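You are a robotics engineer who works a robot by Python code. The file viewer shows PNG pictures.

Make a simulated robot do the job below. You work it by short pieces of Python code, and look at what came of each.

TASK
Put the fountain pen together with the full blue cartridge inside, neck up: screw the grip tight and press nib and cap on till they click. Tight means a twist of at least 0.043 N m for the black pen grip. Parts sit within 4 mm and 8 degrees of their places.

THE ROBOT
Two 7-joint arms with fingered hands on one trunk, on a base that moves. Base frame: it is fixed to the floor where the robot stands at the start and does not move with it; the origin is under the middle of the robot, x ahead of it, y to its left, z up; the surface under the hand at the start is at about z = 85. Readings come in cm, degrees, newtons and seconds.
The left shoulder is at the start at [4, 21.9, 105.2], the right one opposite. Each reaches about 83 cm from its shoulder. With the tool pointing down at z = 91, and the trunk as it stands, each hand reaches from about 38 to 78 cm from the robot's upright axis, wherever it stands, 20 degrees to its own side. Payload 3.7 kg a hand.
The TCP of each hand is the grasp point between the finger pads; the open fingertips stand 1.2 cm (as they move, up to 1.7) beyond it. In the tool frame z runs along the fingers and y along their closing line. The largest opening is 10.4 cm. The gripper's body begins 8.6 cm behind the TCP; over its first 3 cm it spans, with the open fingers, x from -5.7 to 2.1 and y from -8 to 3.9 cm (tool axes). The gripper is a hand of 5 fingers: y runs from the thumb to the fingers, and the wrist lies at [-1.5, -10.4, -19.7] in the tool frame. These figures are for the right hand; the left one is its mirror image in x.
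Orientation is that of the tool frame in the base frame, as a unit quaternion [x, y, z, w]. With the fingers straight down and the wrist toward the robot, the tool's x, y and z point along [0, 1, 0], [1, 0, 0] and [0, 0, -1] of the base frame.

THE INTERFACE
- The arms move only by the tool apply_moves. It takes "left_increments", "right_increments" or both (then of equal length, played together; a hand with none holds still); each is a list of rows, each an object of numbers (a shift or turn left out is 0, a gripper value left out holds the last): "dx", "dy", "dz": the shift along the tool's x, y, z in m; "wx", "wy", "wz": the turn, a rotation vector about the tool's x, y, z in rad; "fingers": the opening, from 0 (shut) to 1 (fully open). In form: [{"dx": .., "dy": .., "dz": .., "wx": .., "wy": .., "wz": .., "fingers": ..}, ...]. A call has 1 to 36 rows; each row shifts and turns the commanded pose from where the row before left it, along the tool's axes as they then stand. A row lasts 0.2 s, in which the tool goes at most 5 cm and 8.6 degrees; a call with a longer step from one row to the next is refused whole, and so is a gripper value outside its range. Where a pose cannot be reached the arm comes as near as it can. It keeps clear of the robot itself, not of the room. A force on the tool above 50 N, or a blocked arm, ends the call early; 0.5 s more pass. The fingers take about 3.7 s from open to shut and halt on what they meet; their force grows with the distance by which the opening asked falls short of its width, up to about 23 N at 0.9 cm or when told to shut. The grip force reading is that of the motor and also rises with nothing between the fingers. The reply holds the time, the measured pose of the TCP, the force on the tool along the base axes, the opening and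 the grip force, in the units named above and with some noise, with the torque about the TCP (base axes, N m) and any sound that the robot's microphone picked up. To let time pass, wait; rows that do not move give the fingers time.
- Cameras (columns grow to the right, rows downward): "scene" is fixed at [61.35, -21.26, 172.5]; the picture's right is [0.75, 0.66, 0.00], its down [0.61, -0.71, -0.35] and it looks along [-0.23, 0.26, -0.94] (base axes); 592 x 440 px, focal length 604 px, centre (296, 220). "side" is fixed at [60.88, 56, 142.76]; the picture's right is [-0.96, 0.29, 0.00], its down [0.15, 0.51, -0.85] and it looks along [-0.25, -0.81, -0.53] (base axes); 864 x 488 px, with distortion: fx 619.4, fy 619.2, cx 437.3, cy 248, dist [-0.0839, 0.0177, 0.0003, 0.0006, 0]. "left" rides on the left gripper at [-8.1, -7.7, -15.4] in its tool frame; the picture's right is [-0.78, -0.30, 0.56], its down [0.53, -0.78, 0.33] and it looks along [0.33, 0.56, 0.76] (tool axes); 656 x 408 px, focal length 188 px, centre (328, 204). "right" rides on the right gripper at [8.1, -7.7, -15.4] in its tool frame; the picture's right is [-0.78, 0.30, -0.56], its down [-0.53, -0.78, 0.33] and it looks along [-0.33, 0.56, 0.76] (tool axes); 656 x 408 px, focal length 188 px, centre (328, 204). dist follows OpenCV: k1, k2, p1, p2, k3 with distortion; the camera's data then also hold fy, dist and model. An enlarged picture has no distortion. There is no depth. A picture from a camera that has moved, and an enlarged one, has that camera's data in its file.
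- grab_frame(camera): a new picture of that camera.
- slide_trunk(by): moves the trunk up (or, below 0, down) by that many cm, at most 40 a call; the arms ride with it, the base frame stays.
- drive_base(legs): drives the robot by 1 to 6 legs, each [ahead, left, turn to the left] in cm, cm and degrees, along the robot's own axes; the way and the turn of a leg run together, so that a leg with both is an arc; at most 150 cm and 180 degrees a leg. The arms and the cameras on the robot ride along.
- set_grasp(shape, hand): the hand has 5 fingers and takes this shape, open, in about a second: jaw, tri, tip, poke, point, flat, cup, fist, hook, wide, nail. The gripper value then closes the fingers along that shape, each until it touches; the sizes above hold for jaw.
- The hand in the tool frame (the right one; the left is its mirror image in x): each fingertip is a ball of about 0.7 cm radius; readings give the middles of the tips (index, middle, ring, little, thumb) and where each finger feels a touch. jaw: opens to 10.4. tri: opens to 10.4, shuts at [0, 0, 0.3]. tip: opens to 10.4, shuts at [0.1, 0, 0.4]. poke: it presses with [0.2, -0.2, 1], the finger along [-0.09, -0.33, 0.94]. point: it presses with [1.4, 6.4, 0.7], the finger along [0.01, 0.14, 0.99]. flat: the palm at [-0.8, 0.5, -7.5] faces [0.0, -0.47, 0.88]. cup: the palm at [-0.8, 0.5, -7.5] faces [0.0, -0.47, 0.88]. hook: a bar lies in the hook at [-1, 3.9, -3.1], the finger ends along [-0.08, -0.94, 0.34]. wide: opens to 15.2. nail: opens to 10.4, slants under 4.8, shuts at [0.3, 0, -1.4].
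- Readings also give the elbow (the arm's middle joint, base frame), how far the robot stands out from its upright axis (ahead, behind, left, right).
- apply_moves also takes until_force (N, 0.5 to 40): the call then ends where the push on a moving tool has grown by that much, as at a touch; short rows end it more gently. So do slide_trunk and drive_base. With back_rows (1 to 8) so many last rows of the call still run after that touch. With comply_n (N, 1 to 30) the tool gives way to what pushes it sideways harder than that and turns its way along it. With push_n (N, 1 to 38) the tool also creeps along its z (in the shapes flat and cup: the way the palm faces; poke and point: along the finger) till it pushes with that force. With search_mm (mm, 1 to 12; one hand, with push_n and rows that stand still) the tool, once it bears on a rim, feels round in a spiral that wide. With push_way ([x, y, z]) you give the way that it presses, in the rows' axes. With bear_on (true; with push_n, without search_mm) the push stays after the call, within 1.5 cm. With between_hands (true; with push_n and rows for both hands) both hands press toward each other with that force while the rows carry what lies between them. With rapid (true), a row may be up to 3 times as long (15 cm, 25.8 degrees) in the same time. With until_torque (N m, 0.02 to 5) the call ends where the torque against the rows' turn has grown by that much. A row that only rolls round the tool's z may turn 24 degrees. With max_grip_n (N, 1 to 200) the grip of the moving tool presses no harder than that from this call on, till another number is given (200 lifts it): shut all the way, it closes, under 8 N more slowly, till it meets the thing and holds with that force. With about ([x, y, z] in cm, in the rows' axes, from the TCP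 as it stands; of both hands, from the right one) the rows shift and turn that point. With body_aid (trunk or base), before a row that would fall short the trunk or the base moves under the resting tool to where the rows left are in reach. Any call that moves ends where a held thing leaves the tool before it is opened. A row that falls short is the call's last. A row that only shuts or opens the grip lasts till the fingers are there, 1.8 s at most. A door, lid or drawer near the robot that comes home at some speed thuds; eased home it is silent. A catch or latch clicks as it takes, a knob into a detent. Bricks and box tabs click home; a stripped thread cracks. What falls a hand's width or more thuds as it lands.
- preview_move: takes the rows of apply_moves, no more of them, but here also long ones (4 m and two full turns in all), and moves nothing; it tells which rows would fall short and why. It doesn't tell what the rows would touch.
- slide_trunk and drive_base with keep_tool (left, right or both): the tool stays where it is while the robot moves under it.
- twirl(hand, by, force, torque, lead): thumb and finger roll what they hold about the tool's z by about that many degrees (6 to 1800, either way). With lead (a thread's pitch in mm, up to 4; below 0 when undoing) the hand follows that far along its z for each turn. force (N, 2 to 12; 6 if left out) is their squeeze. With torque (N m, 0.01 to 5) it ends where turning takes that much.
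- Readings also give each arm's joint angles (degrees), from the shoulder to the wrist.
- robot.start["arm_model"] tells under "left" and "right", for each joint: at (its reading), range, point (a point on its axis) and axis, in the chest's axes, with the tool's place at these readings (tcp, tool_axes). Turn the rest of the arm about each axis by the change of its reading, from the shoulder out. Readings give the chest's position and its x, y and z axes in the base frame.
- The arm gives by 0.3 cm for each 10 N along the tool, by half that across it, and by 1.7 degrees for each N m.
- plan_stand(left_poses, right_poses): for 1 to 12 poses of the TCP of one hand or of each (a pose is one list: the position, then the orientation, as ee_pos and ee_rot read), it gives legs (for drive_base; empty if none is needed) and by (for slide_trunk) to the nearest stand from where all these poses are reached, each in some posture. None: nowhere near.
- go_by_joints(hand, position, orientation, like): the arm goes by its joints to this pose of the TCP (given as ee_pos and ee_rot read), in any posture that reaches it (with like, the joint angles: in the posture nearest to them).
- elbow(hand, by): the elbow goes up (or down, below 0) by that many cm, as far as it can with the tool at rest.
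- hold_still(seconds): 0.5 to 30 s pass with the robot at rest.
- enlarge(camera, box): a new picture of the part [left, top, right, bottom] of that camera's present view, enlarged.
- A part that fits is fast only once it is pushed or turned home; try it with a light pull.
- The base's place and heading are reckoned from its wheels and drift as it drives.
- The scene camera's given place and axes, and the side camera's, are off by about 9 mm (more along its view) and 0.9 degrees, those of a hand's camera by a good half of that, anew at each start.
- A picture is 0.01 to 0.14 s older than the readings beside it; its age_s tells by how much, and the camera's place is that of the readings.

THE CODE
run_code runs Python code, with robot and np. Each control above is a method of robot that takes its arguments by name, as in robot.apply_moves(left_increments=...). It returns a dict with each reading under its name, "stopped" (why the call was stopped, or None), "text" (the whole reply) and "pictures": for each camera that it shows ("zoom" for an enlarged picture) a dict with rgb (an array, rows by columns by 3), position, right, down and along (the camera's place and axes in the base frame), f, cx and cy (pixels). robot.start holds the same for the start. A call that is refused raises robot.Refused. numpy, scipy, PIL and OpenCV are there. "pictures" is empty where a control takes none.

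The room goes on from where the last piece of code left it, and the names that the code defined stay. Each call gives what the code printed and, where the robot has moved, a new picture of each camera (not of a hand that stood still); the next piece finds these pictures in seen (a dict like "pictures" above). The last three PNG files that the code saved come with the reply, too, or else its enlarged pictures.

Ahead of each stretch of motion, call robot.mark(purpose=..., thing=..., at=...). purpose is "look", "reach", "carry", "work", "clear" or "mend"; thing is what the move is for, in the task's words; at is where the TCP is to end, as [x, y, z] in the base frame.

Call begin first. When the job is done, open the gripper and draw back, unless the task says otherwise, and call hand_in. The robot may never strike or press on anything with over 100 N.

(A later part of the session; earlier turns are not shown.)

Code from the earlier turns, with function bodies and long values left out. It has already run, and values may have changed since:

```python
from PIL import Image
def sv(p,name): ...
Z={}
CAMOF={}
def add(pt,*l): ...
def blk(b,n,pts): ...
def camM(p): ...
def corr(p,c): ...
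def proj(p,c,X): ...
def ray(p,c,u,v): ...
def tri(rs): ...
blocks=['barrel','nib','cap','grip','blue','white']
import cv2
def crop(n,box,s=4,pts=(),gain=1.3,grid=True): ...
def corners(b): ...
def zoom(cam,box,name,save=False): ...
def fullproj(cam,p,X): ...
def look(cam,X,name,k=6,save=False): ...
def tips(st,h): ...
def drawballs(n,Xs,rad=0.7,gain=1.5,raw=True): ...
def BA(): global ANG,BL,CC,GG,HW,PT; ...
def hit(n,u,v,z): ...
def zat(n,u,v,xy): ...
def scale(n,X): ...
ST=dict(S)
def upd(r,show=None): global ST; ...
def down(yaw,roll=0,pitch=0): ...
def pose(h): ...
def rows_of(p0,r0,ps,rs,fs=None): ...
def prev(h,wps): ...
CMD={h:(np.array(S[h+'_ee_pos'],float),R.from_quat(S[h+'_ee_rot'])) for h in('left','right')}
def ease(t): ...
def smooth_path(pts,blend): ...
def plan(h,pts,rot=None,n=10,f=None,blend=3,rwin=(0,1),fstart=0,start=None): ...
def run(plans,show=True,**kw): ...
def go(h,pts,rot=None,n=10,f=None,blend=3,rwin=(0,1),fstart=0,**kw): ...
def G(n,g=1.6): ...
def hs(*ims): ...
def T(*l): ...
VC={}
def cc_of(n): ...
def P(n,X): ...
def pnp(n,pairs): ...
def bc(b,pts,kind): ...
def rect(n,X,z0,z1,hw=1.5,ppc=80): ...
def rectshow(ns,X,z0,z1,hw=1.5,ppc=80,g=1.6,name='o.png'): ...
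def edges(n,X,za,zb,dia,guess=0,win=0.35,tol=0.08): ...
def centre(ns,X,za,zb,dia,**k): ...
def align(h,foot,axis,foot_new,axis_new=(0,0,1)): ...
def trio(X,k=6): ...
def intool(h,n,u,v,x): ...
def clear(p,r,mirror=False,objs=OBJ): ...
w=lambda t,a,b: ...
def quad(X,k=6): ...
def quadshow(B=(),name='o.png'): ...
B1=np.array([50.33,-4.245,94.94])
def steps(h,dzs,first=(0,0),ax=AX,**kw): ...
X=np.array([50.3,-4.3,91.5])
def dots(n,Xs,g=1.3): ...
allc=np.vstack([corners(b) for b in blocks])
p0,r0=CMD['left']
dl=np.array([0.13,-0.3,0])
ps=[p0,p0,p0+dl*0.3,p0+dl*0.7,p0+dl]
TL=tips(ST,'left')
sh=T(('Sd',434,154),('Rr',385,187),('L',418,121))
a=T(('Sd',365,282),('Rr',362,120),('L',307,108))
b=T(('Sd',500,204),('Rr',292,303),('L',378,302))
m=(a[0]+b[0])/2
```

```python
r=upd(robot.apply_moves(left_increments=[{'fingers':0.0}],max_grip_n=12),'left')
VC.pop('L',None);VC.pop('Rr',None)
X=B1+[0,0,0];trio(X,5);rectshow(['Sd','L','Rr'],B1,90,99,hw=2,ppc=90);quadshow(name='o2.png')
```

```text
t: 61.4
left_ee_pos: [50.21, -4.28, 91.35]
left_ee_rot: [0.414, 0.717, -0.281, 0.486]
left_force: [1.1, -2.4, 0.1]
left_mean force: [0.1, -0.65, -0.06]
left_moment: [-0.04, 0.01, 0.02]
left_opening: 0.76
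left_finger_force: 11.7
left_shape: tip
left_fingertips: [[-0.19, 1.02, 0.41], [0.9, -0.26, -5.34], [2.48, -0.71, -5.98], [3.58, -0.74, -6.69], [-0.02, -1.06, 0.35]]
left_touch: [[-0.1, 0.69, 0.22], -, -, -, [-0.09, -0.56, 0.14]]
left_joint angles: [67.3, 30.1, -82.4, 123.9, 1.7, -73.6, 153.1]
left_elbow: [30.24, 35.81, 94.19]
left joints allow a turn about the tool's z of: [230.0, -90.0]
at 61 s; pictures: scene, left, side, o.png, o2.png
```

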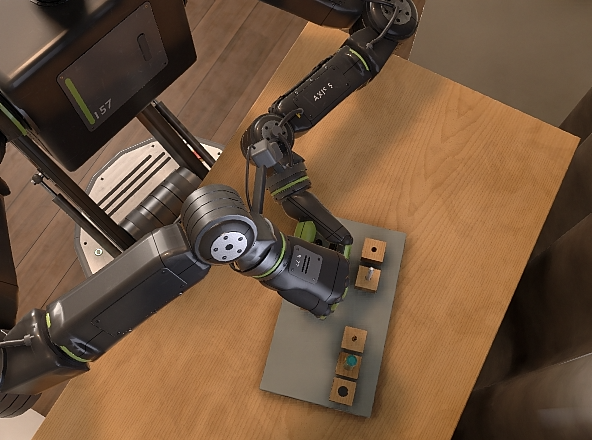

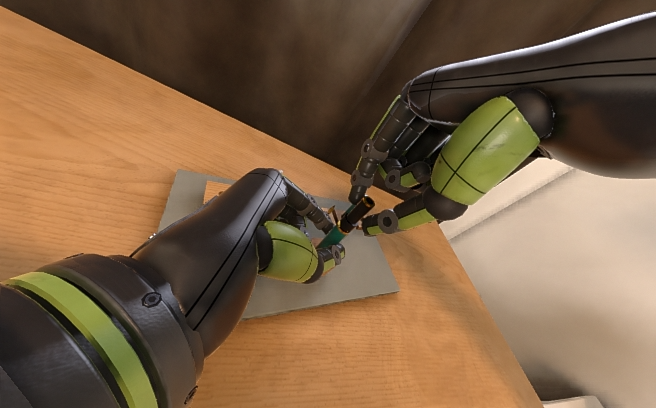

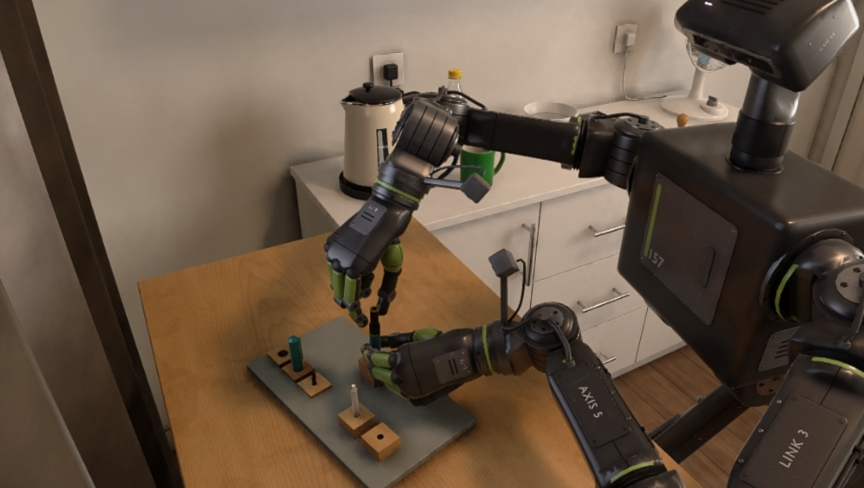

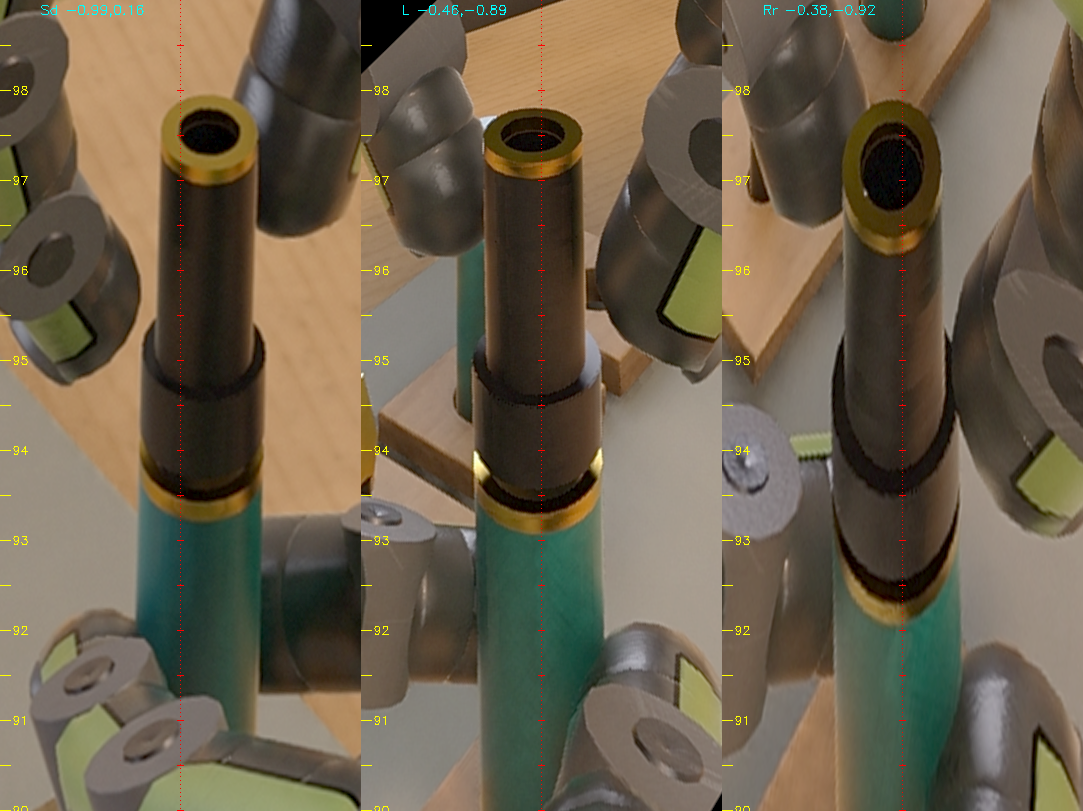

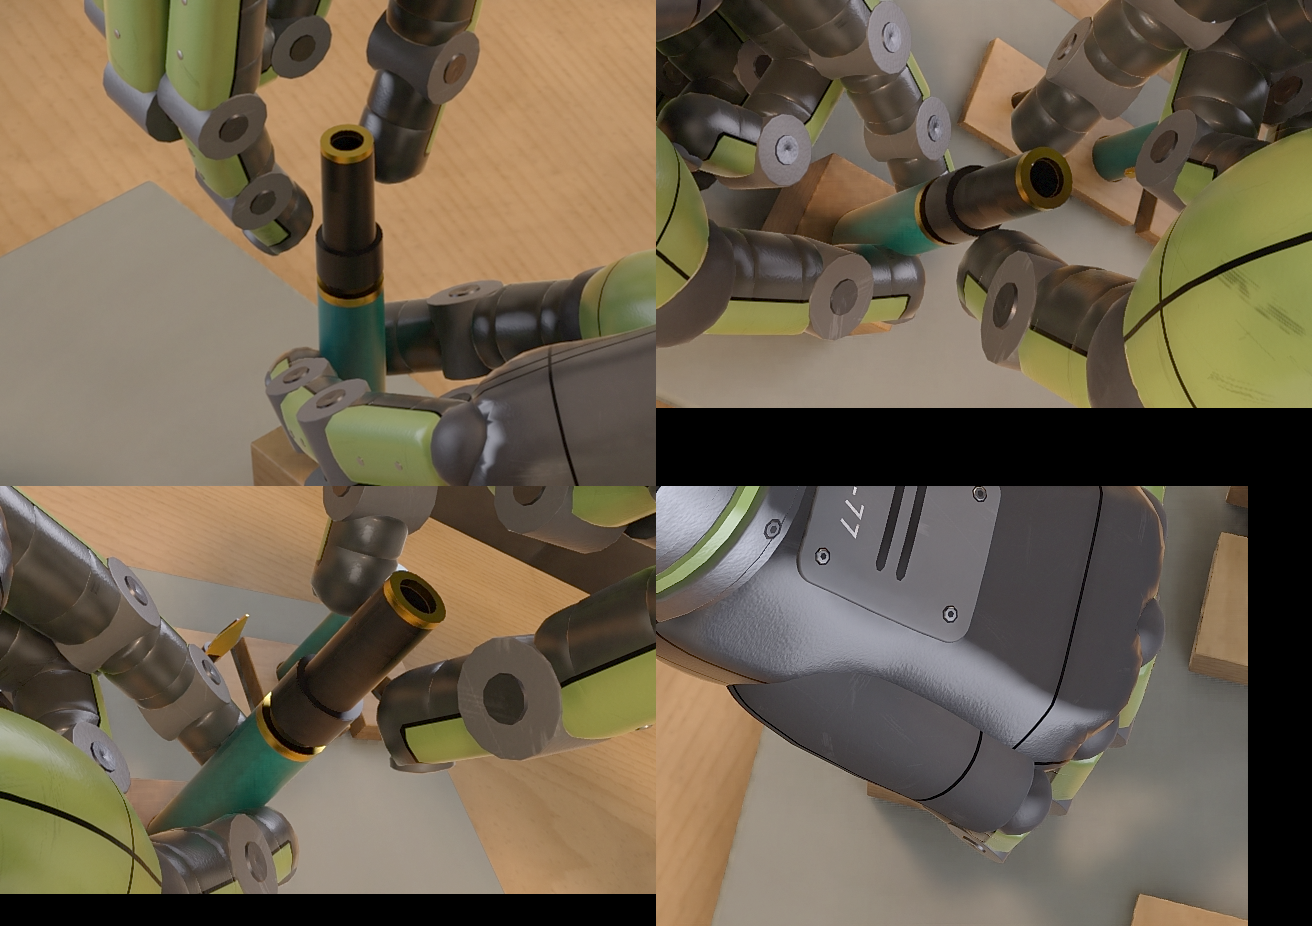

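```python
robot.mark(purpose='work',thing='black pen grip',at=[50.2,-4.15,96.5])
CMD['right']=(CMD['right'][0]-[0,0,0.15],CMD['right'][1])
r=go('right',CMD['right'][0]+[-0.21,0.18,0],n=2,show=False)
r=upd(robot.twirl(hand='right',by=360,force=6,torque=0.055,lead=1),'both')
trio(X,5);rectshow(['Sd','L','Rr'],B1,90,99,hw=2,ppc=90)
```

```text
right meas-cmd [-0.116 -0.076  0.31 ] [0.158 0.038 0.07 ]
t: 81.0
left_ee_pos: [50.5, -4.13, 91.38]
left_ee_rot: [0.414, 0.717, -0.28, 0.486]
left_force: [1.5, -3.7, 0.3]
left_mean force: [-0.16, -2.14, 0.03]
left_moment: [0.0, -0.02, 0.03]
left_opening: 0.74
left_finger_force: 11.5
left_shape: tip
left_fingertips: [[-0.14, 1.06, 0.46], [0.94, -0.27, -5.79], [2.52, -0.51, -6.45], [3.67, -0.68, -7.07], [-0.15, -1.07, 0.35]]
left_touch: [[0.03, 0.65, 0.17], -, -, -, [0.0, -0.6, 0.12]]
left_joint angles: [67.3, 30.1, -82.4, 123.8, 1.7, -73.6, 153.1]
left_elbow: [30.24, 35.81, 94.19]
right_ee_pos: [50.01, -4.16, 96.55]
right_ee_rot: [0.522, 0.853, 0.001, -0.001]
right_force: [-0.6, 0.1, -0.5]
right_mean force: [0.73, 0.14, 0.07]
right_moment: [0.01, 0.0, 0.01]
right_opening: 1.28
right_finger_force: 0.1
right_shape: tip
right_fingertips: [[0.56, 1.43, 0.42], [-0.81, -0.23, -5.08], [-2.48, -0.66, -5.89], [-3.59, -0.77, -6.52], [-0.65, -1.36, 0.26]]
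right_joint angles: [94.6, 31.3, -74.5, 104.2, -108.4, 80.4, -134.1]
right_elbow: [31.7, -36.7, 107.79]
fingers rolled: 369.0
strokes: 8
at 81 s; pictures: scene, right, side, o.png
```

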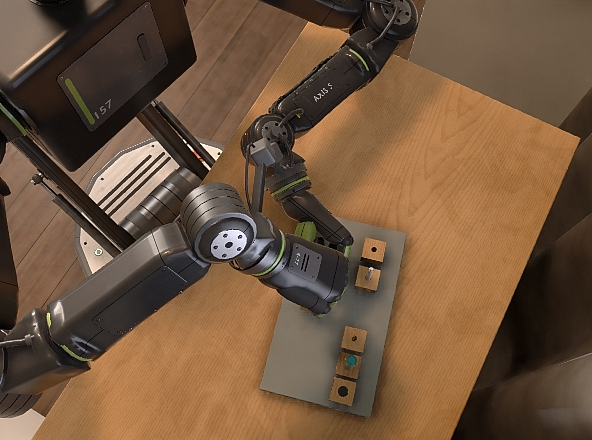

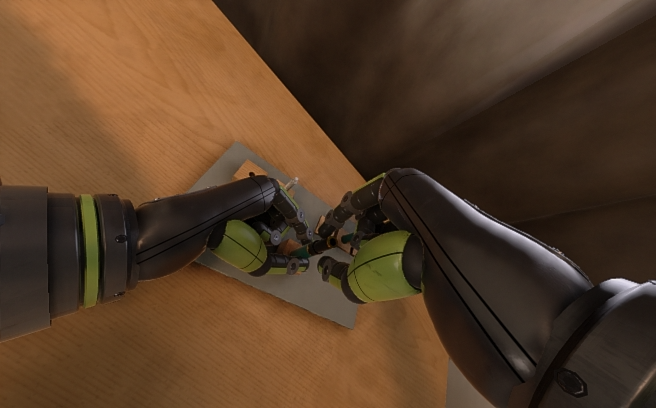

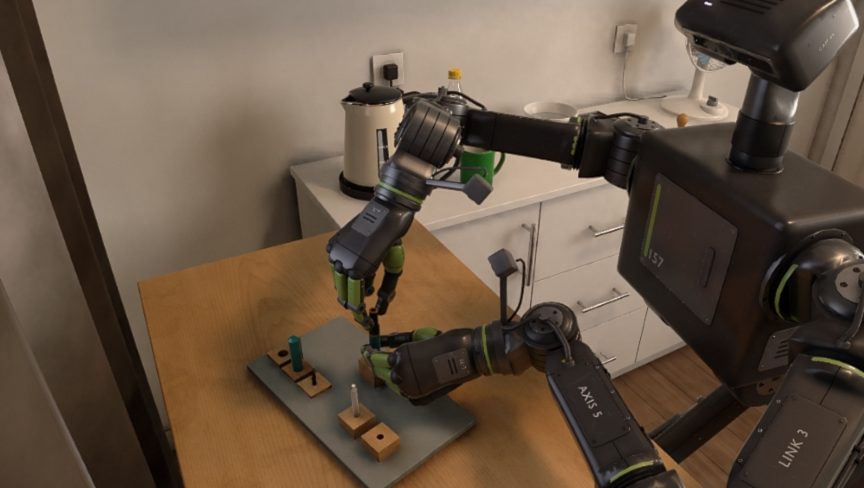

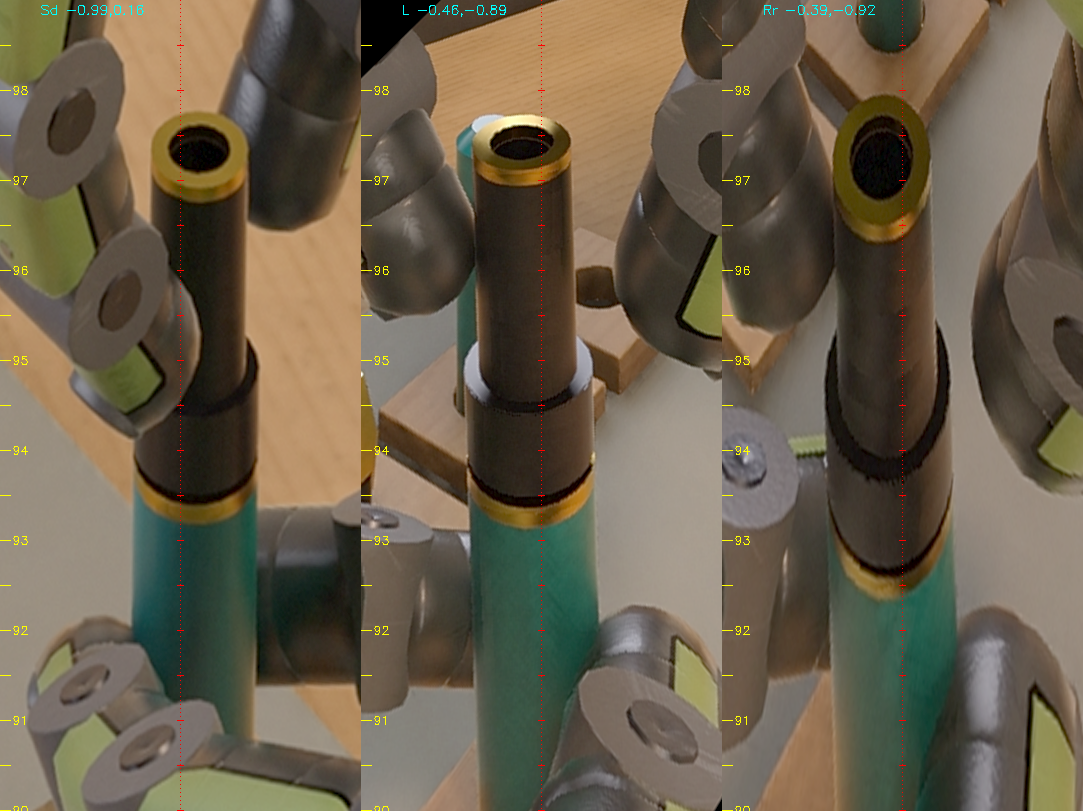

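```python
r=upd(robot.twirl(hand='right',by=480,force=8,torque=0.06,lead=1.5),'both')
trio(X,5);rectshow(['Sd','L','Rr'],B1,90,99,hw=2,ppc=90)
```

```text
t: 108.6
left_ee_pos: [50.4, -4.32, 91.57]
left_ee_rot: [0.415, 0.716, -0.28, 0.486]
left_force: [1.6, -5.7, 0.8]
left_mean force: [0.99, -5.65, 0.46]
left_moment: [0.01, 0.0, -0.02]
left_opening: 0.8
left_finger_force: 12.2
left_shape: tip
left_fingertips: [[-0.17, 0.94, 0.29], [0.92, -0.22, -5.89], [2.52, -0.51, -6.45], [3.67, -0.68, -7.07], [-0.15, -1.07, 0.35]]
left_touch: [[-0.03, 0.62, 0.06], -, -, -, [-0.01, -0.59, 0.08]]
left_joint angles: [67.3, 29.9, -82.4, 123.8, 1.6, -73.6, 153.1]
left_elbow: [30.38, 35.96, 94.27]
right_ee_pos: [50.41, -3.93, 96.49]
right_ee_rot: [0.99, 0.14, 0.001, -0.001]
right_force: [1.5, -1.0, -0.4]
right_mean force: [3.04, 0.08, -0.37]
right_moment: [0.01, 0.0, 0.0]
right_opening: 1.15
right_finger_force: 0.1
right_shape: tip
right_fingertips: [[0.11, 1.02, 0.36], [-0.84, -0.21, -5.71], [-2.55, -0.54, -6.36], [-3.71, -0.52, -6.99], [0.14, -1.17, 0.25]]
right_touch: [[-0.19, 0.47, 0.44], -, -, -, -]
right_joint angles: [113.0, 1.9, -101.8, 73.7, -89.0, 115.2, -42.2]
right_elbow: [33.5, -21.1, 117.16]
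fingers rolled: 480.0
strokes: 9
at 109 s; pictures: scene, right, side, o.png
```

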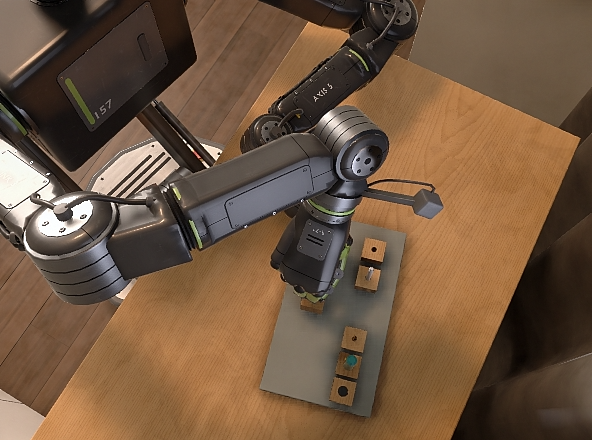

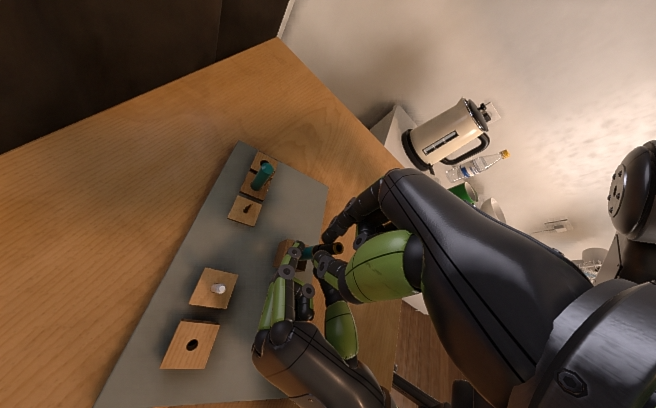

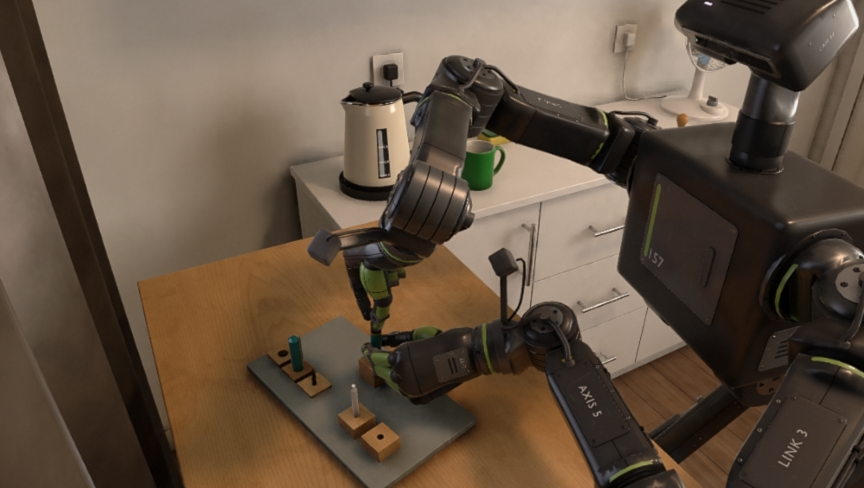

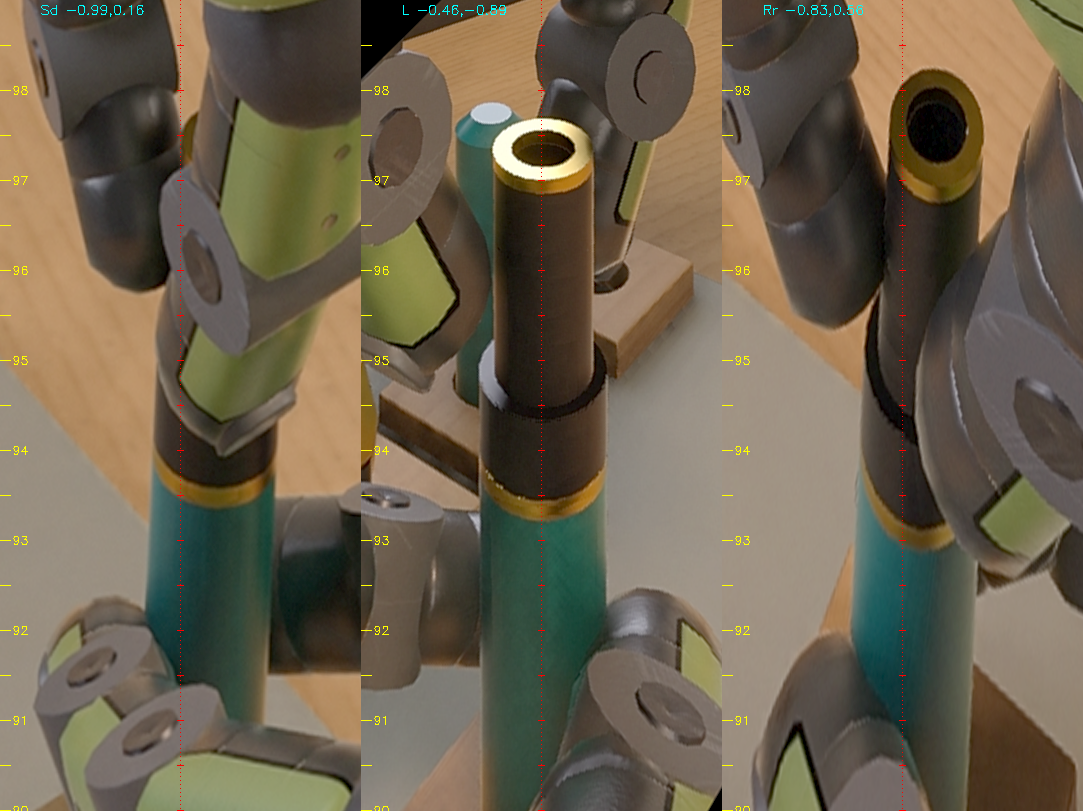

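```python
print(r['stopped'],[k for k in r if not k.startswith(('left','right'))])
pR=CMD['right'][0].copy();print(pR)
pm,rm=pose('right')
CMD['right']=(np.array([pR[0],pR[1],96.2]),down(-73.9))
print(np.degrees((rm*CMD['right'][1].inv()).as_rotvec()))
p0,r0=CMD['right'];n=20
rs=[r0,r0]+[down(-73.9+100.9*ease(t)) for t in np.arange(1,n+1)/n];ps=[p0]*len(rs)
rows=rows_of(p0,r0,ps,rs,[0.22]*len(rs));pv=robot.preview_move(right_increments=rows)['text'];print(pv)
robot.mark(purpose='reach',thing='black pen grip',at=[50.2,-4.15,96.4])
if pv.startswith('every'):
    r=run({'right':(rows,(p0,rs[-1]))});print(r['left_force'],r['left_touch'],r['left_fingertips'])
    trio(X,5);rectshow(['Sd','L','Rr'],B1,90,99,hw=2.6,ppc=80);look('scene',X,'Sc',3);quadshow(tips(ST,'right')[[0,4]],name='o2.png')
```

```text
None ['stopped', 'text', 't', 'trunk travel left (down, up)', 'robot x, y, heading', 'stands out', 'chest position', 'chest axes', 'fingers rolled', 'strokes', 'pictures']
[50.396 -4.134 96.38 ]
[ 0.13  -0.097 -0.002]
every row is in reach
right fingertips at the last pose, as now bent (base frame): [[51.3, -3.5, 96.0], [50.6, -4.8, 102.1], [51.1, -6.5, 102.8], [51.6, -7.6, 103.4], [49.3, -4.5, 96.2]]
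t: 113.6
right_ee_pos: [50.43, -3.95, 96.45]
right_ee_rot: [0.521, 0.854, 0.001, -0.001]
right_force: [-0.1, -0.3, -0.6]
right_moment: [-0.03, -0.03, -0.01]
right_opening: 2.49
right_finger_force: 0.1
right_shape: tip
right_fingertips: [[0.04, 1.95, 0.41], [-0.8, -0.28, -4.64], [-2.44, -0.74, -5.59], [-3.6, -0.77, -6.26], [-0.02, -1.87, 0.35]]
right_joint angles: [113.2, 31.7, -98.6, 103.5, -97.5, 63.2, -130.3]
right_elbow: [30.08, -36.69, 115.77]
right joints allow a turn about the tool's z of: [150.0, -20.0]
right meas-cmd [0.034 0.184 0.25 ] [0.158 0.038 0.228]
[2.5, -5.6, 1.0] [[0.0, 0.58, 0.09], None, None, None, [-0.01, -0.54, 0.1]] [[-0.17, 0.94, 0.29], [0.92, -0.22, -5.89], [2.52, -0.51, -6.45], [3.67, -0.68, -7.07], [-0.15, -1.07, 0.35]]
at 114 s; pictures: scene, right, side, o.png, o2.png
```

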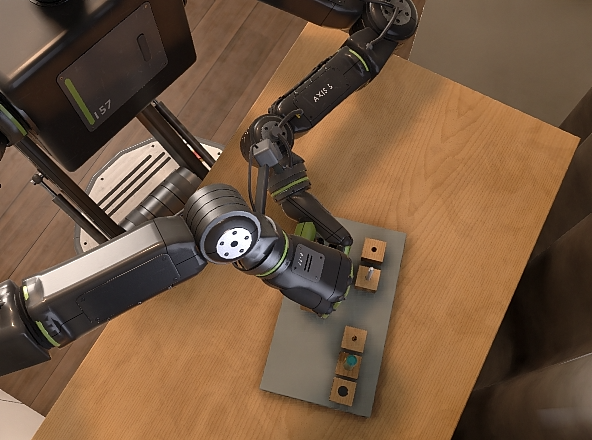

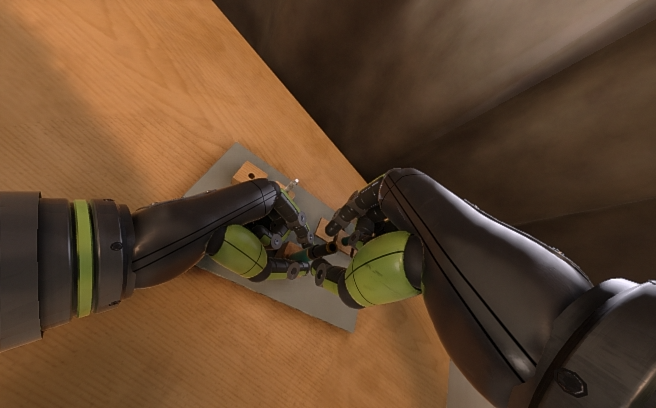

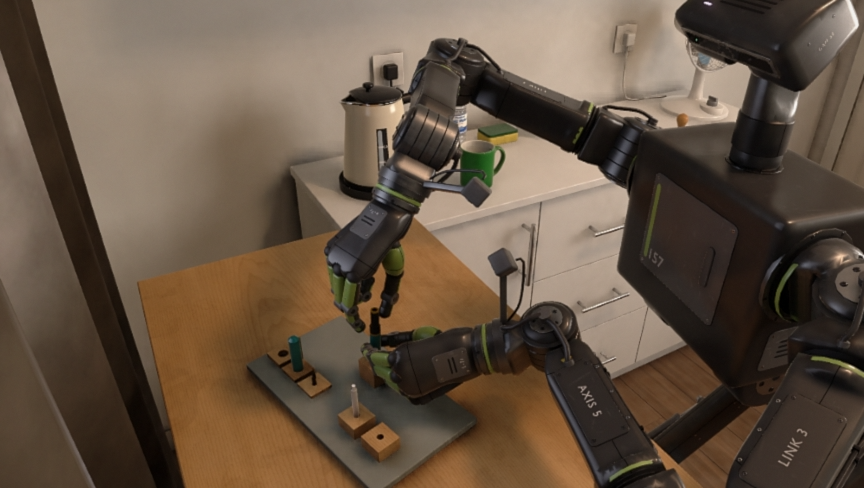

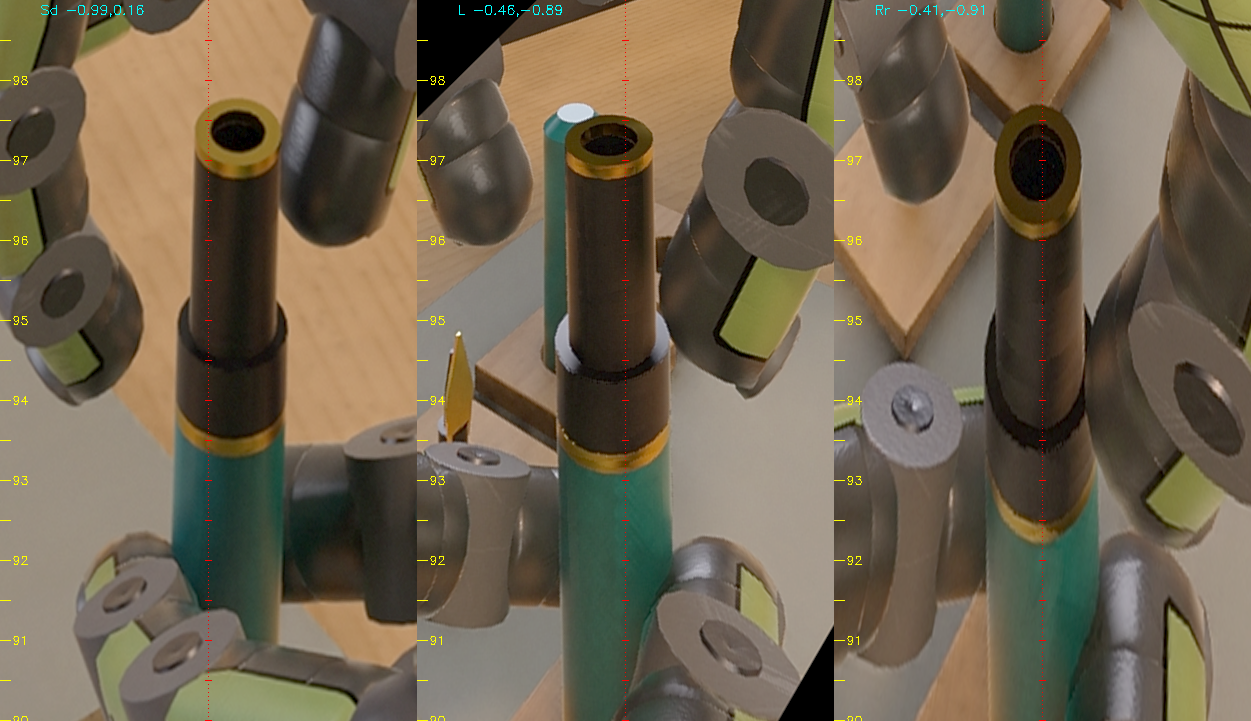

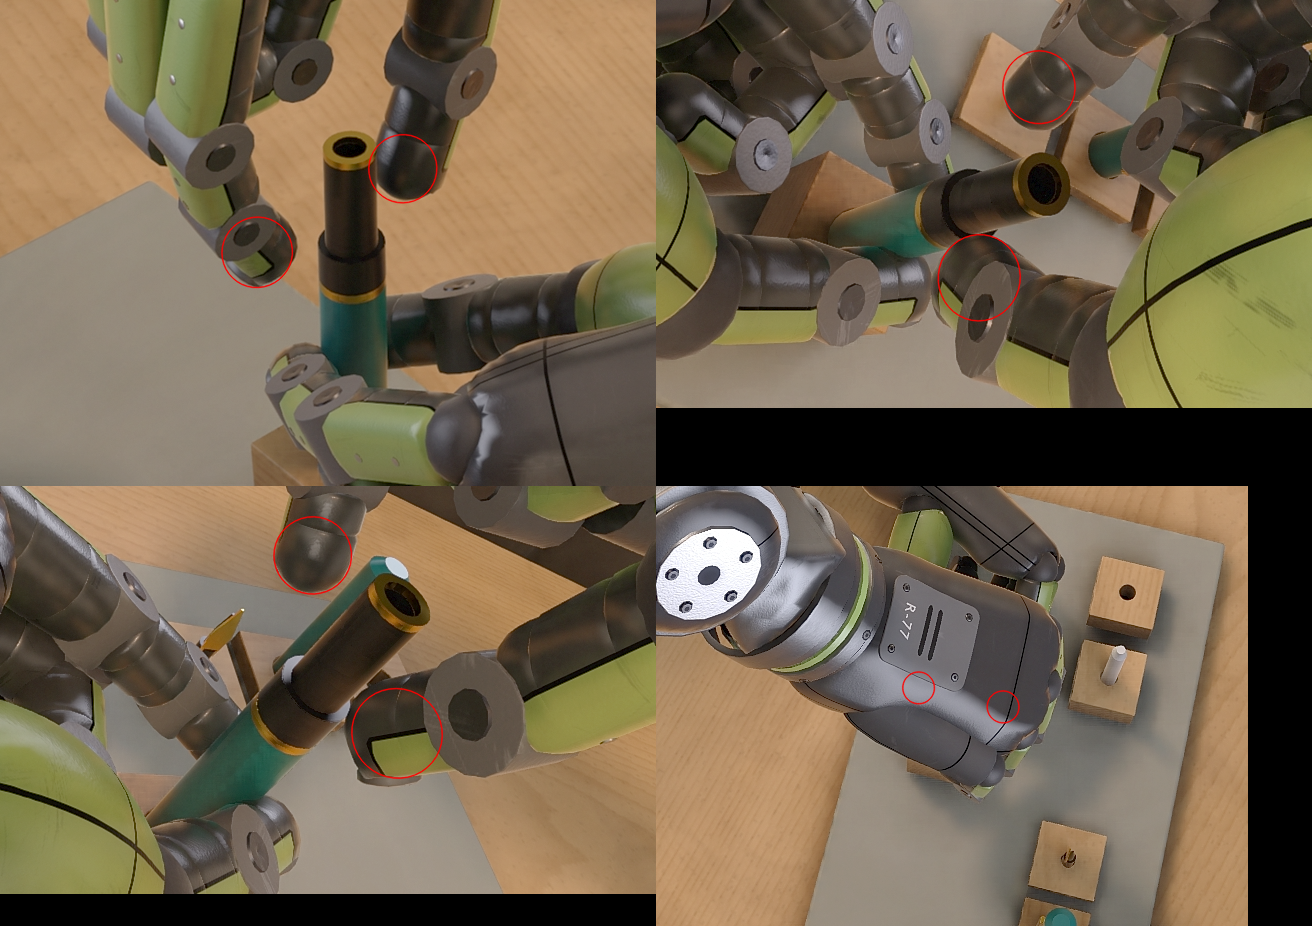

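```python
g=T(('Sd',449,147),('Rr',388,183),('L',403,114));print(g)
pnp('Rr',[(g[0],388,183)]);pnp('L',[(g[0],403,114)])
a=T(('Sd',361,252),('Rr',385,92),('L',313,70));b=T(('Sd',509,166),('Rr',319,281),('L',392,247));m=(a[0]+b[0])/2
print(a,b,m)
for z,dd in ((92.3,1.39),(94,1.39),(95.8,1.07)): centre(['Sd','Rr','L'],g[0],z,z+0.3,dd,tol=0.05)
VC.pop('L',None);VC.pop('Rr',None)
print(ST['chest position'],ST['chest axes'],ST['trunk travel left (down, up)'])
```

```text
(array([50.011, -3.964, 97.51 ]), [0.017, 0.065, 0.077])
Rr pnp [-0.022 -0.046  0.011 -0.037  0.017 -0.003] [-0.  -0.1]
L pnp [ 0.055  0.03  -0.011  0.021 -0.04  -0.004] [0.1 0. ]
(array([52.085, -3.066, 96.053]), [0.062, 0.033, 0.045]) (array([48.643, -4.758, 96.17 ]), [0.006, 0.017, 0.016]) [50.364 -3.912 96.111]
z 92.45 off [ 0.104 -0.14 ] | per view [-0.125  0.11   0.055] dia [1.37 1.44 1.37] res [-0.001 -0.023  0.024]
z 94.15 off [0.094 0.092] | per view [-0.085 -0.26   0.015] dia [1.35 1.34 1.37] res [ 0.008  0.138 -0.14 ]
z 95.95 off [ 0.031 -0.028] | per view [-0.035  0.02   0.005] dia [1.05 1.02 1.09] res [-0.    -0.006  0.006]
[0.18, -0.08, 105.19] [[1.0, 0.0, -0.0023], [0.0, 1.0, 0.0011], [0.0023, -0.0011, 1.0]] [-28.9, 18.3]
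at 114 s; pictures: none, as the robot has not moved
```

```python
robot.mark(purpose='work',thing='black pen grip',at=[50.1,-4.05,96.45])
r=go('right',CMD['right'][0]+[-0.31,-0.08,0.05],n=3,f=0.17,show=False)
r=upd(robot.apply_moves(right_increments=[{'fingers':0.0}],max_grip_n=13),'both')
trio(X,6);rectshow(['Sd','L','Rr'],B1,90,99,hw=2,ppc=90);Z['L0']=Z['L'];CAMOF['L0']='left'
```

```text
right meas-cmd [-0.016  0.164  0.12 ] [0.218 0.136 0.168]
t: 116.4
left_ee_pos: [50.34, -4.29, 91.55]
left_ee_rot: [0.414, 0.716, -0.28, 0.487]
left_force: [5.9, -4.9, 0.8]
left_mean force: [2.35, -4.99, 0.8]
left_moment: [-0.01, 0.02, -0.03]
left_opening: 0.77
left_finger_force: 11.8
left_shape: tip
left_fingertips: [[-0.15, 1.01, 0.39], [0.92, -0.22, -5.89], [2.52, -0.51, -6.45], [3.67, -0.68, -7.07], [-0.12, -0.95, 0.26]]
left_touch: [[0.0, 0.79, 0.1], -, -, -, [-0.07, -0.5, 0.11]]
left_joint angles: [67.3, 30.0, -82.3, 123.6, 1.6, -73.6, 153.1]
left_elbow: [30.38, 35.96, 94.27]
right_ee_pos: [50.03, -4.07, 96.16]
right_ee_rot: [0.521, 0.854, -0.001, -0.002]
right_force: [-4.7, -1.1, 0.0]
right_mean force: [-0.19, 0.3, 0.23]
right_moment: [0.0, 0.01, 0.0]
right_opening: 0.4
right_finger_force: 12.5
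right_shape: tip
right_fingertips: [[0.76, -0.37, 0.01], [-0.88, -0.31, -5.34], [-2.48, -0.68, -6.11], [-3.46, -0.74, -6.71], [-0.02, -0.48, 0.08]]
right_touch: [-, -, -, -, [0.11, -0.05, 0.12]]
right_joint angles: [113.4, 32.1, -98.6, 104.7, -97.5, 63.5, -129.5]
right_elbow: [29.65, -37.09, 115.92]
right joints allow a turn about the tool's z of: [150.0, -20.0]
at 116 s; pictures: scene, right, side, o.png
```

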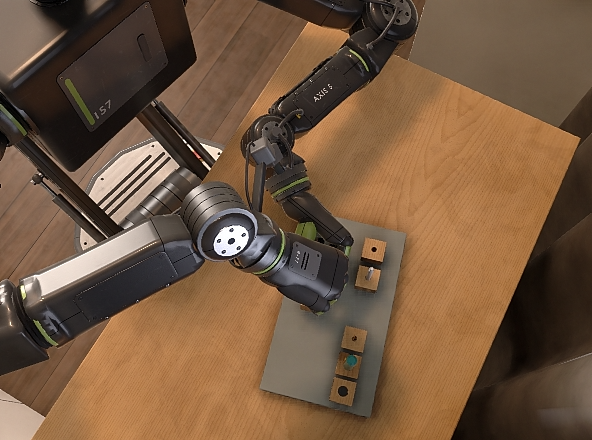

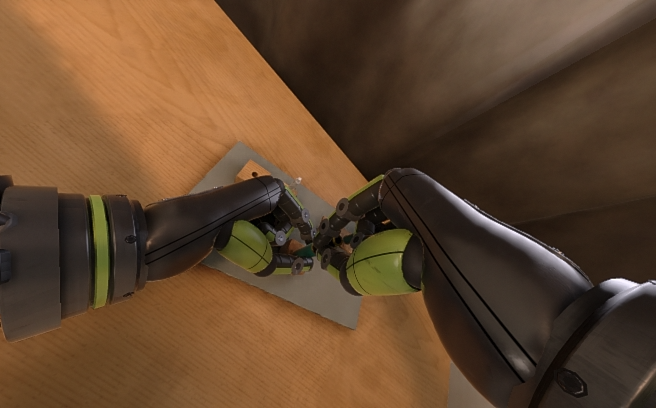

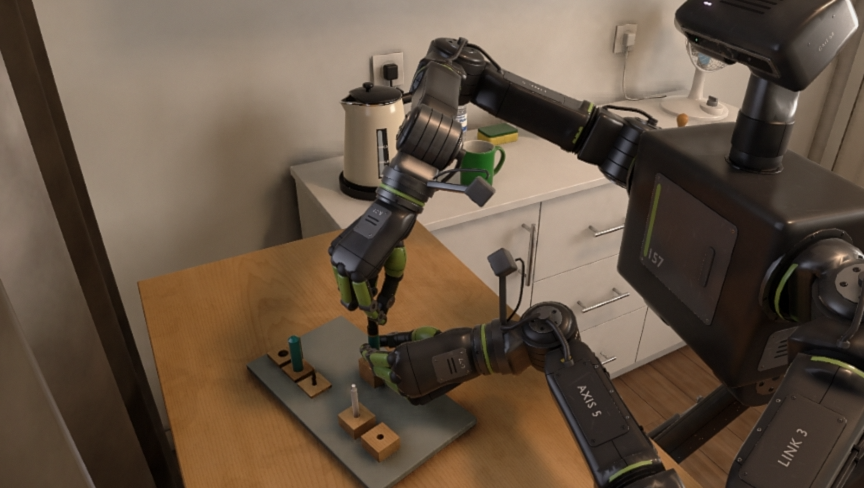

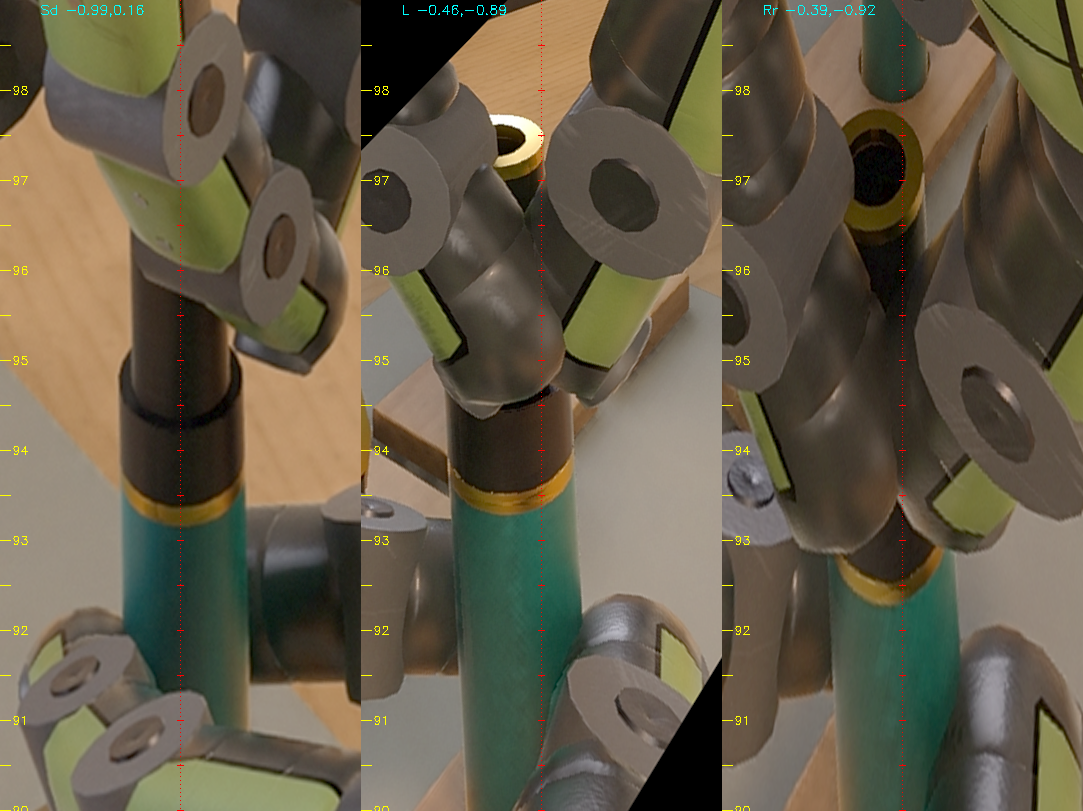

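```python
robot.mark(purpose='mend',thing='black pen grip',at=[50.1,-4.05,96.3])
r=upd(robot.apply_moves(right_increments=[{'fingers':0.19}],max_grip_n=8),'both')
trio(X,6);rectshow(['Sd','L','Rr'],B1,90,99,hw=2.6,ppc=80)
look('left',[50.1,-4,94],'La',14);look('right',[50.1,-4,97.3],'Ra',14);look('left',[50.1,-4,97.3],'Lb',14);look('right',[50.1,-4,92],'Rb',8)
Image.fromarray(np.vstack([hs(G('La'),G('Ra',2)),hs(G('Lb'),G('Rb',2))])).save('o2.png')
quadshow(tips(ST,'right')[[0,4]],name='o3.png')
```

```text
t: 118.2
left_ee_pos: [50.29, -4.34, 91.53]
left_ee_rot: [0.414, 0.716, -0.28, 0.487]
left_force: [3.4, -5.5, 0.8]
left_mean force: [4.02, -6.57, 0.2]
left_moment: [0.0, -0.02, 0.0]
left_opening: 0.81
left_finger_force: 11.9
left_shape: tip
left_fingertips: [[-0.15, 1.01, 0.39], [0.92, -0.22, -5.89], [2.52, -0.51, -6.45], [3.67, -0.68, -7.07], [0.02, -0.99, 0.2]]
left_touch: [[0.12, 0.73, 0.07], -, -, -, [0.07, -0.52, 0.1]]
left_joint angles: [67.3, 30.0, -82.4, 123.7, 1.6, -73.5, 153.1]
left_elbow: [30.38, 35.96, 94.27]
right_ee_pos: [50.08, -4.11, 96.14]
right_ee_rot: [0.521, 0.854, -0.001, -0.003]
right_force: [-0.5, -0.4, -0.2]
right_mean force: [-2.83, 1.47, 0.4]
right_moment: [0.02, 0.03, -0.01]
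right_opening: 2.46
right_finger_force: 0.0
right_shape: tip
right_fingertips: [[-0.03, 2.03, 0.4], [-0.86, -0.35, -4.76], [-2.42, -0.76, -5.64], [-3.55, -0.76, -6.33], [-0.12, -1.89, 0.32]]
right_joint angles: [113.4, 32.2, -98.5, 104.6, -97.5, 63.5, -129.6]
right_elbow: [29.63, -36.93, 115.75]
right joints allow a turn about the tool's z of: [150.0, -30.0]
at 118 s; pictures: scene, right, side, o.png, o2.png, o3.png
```

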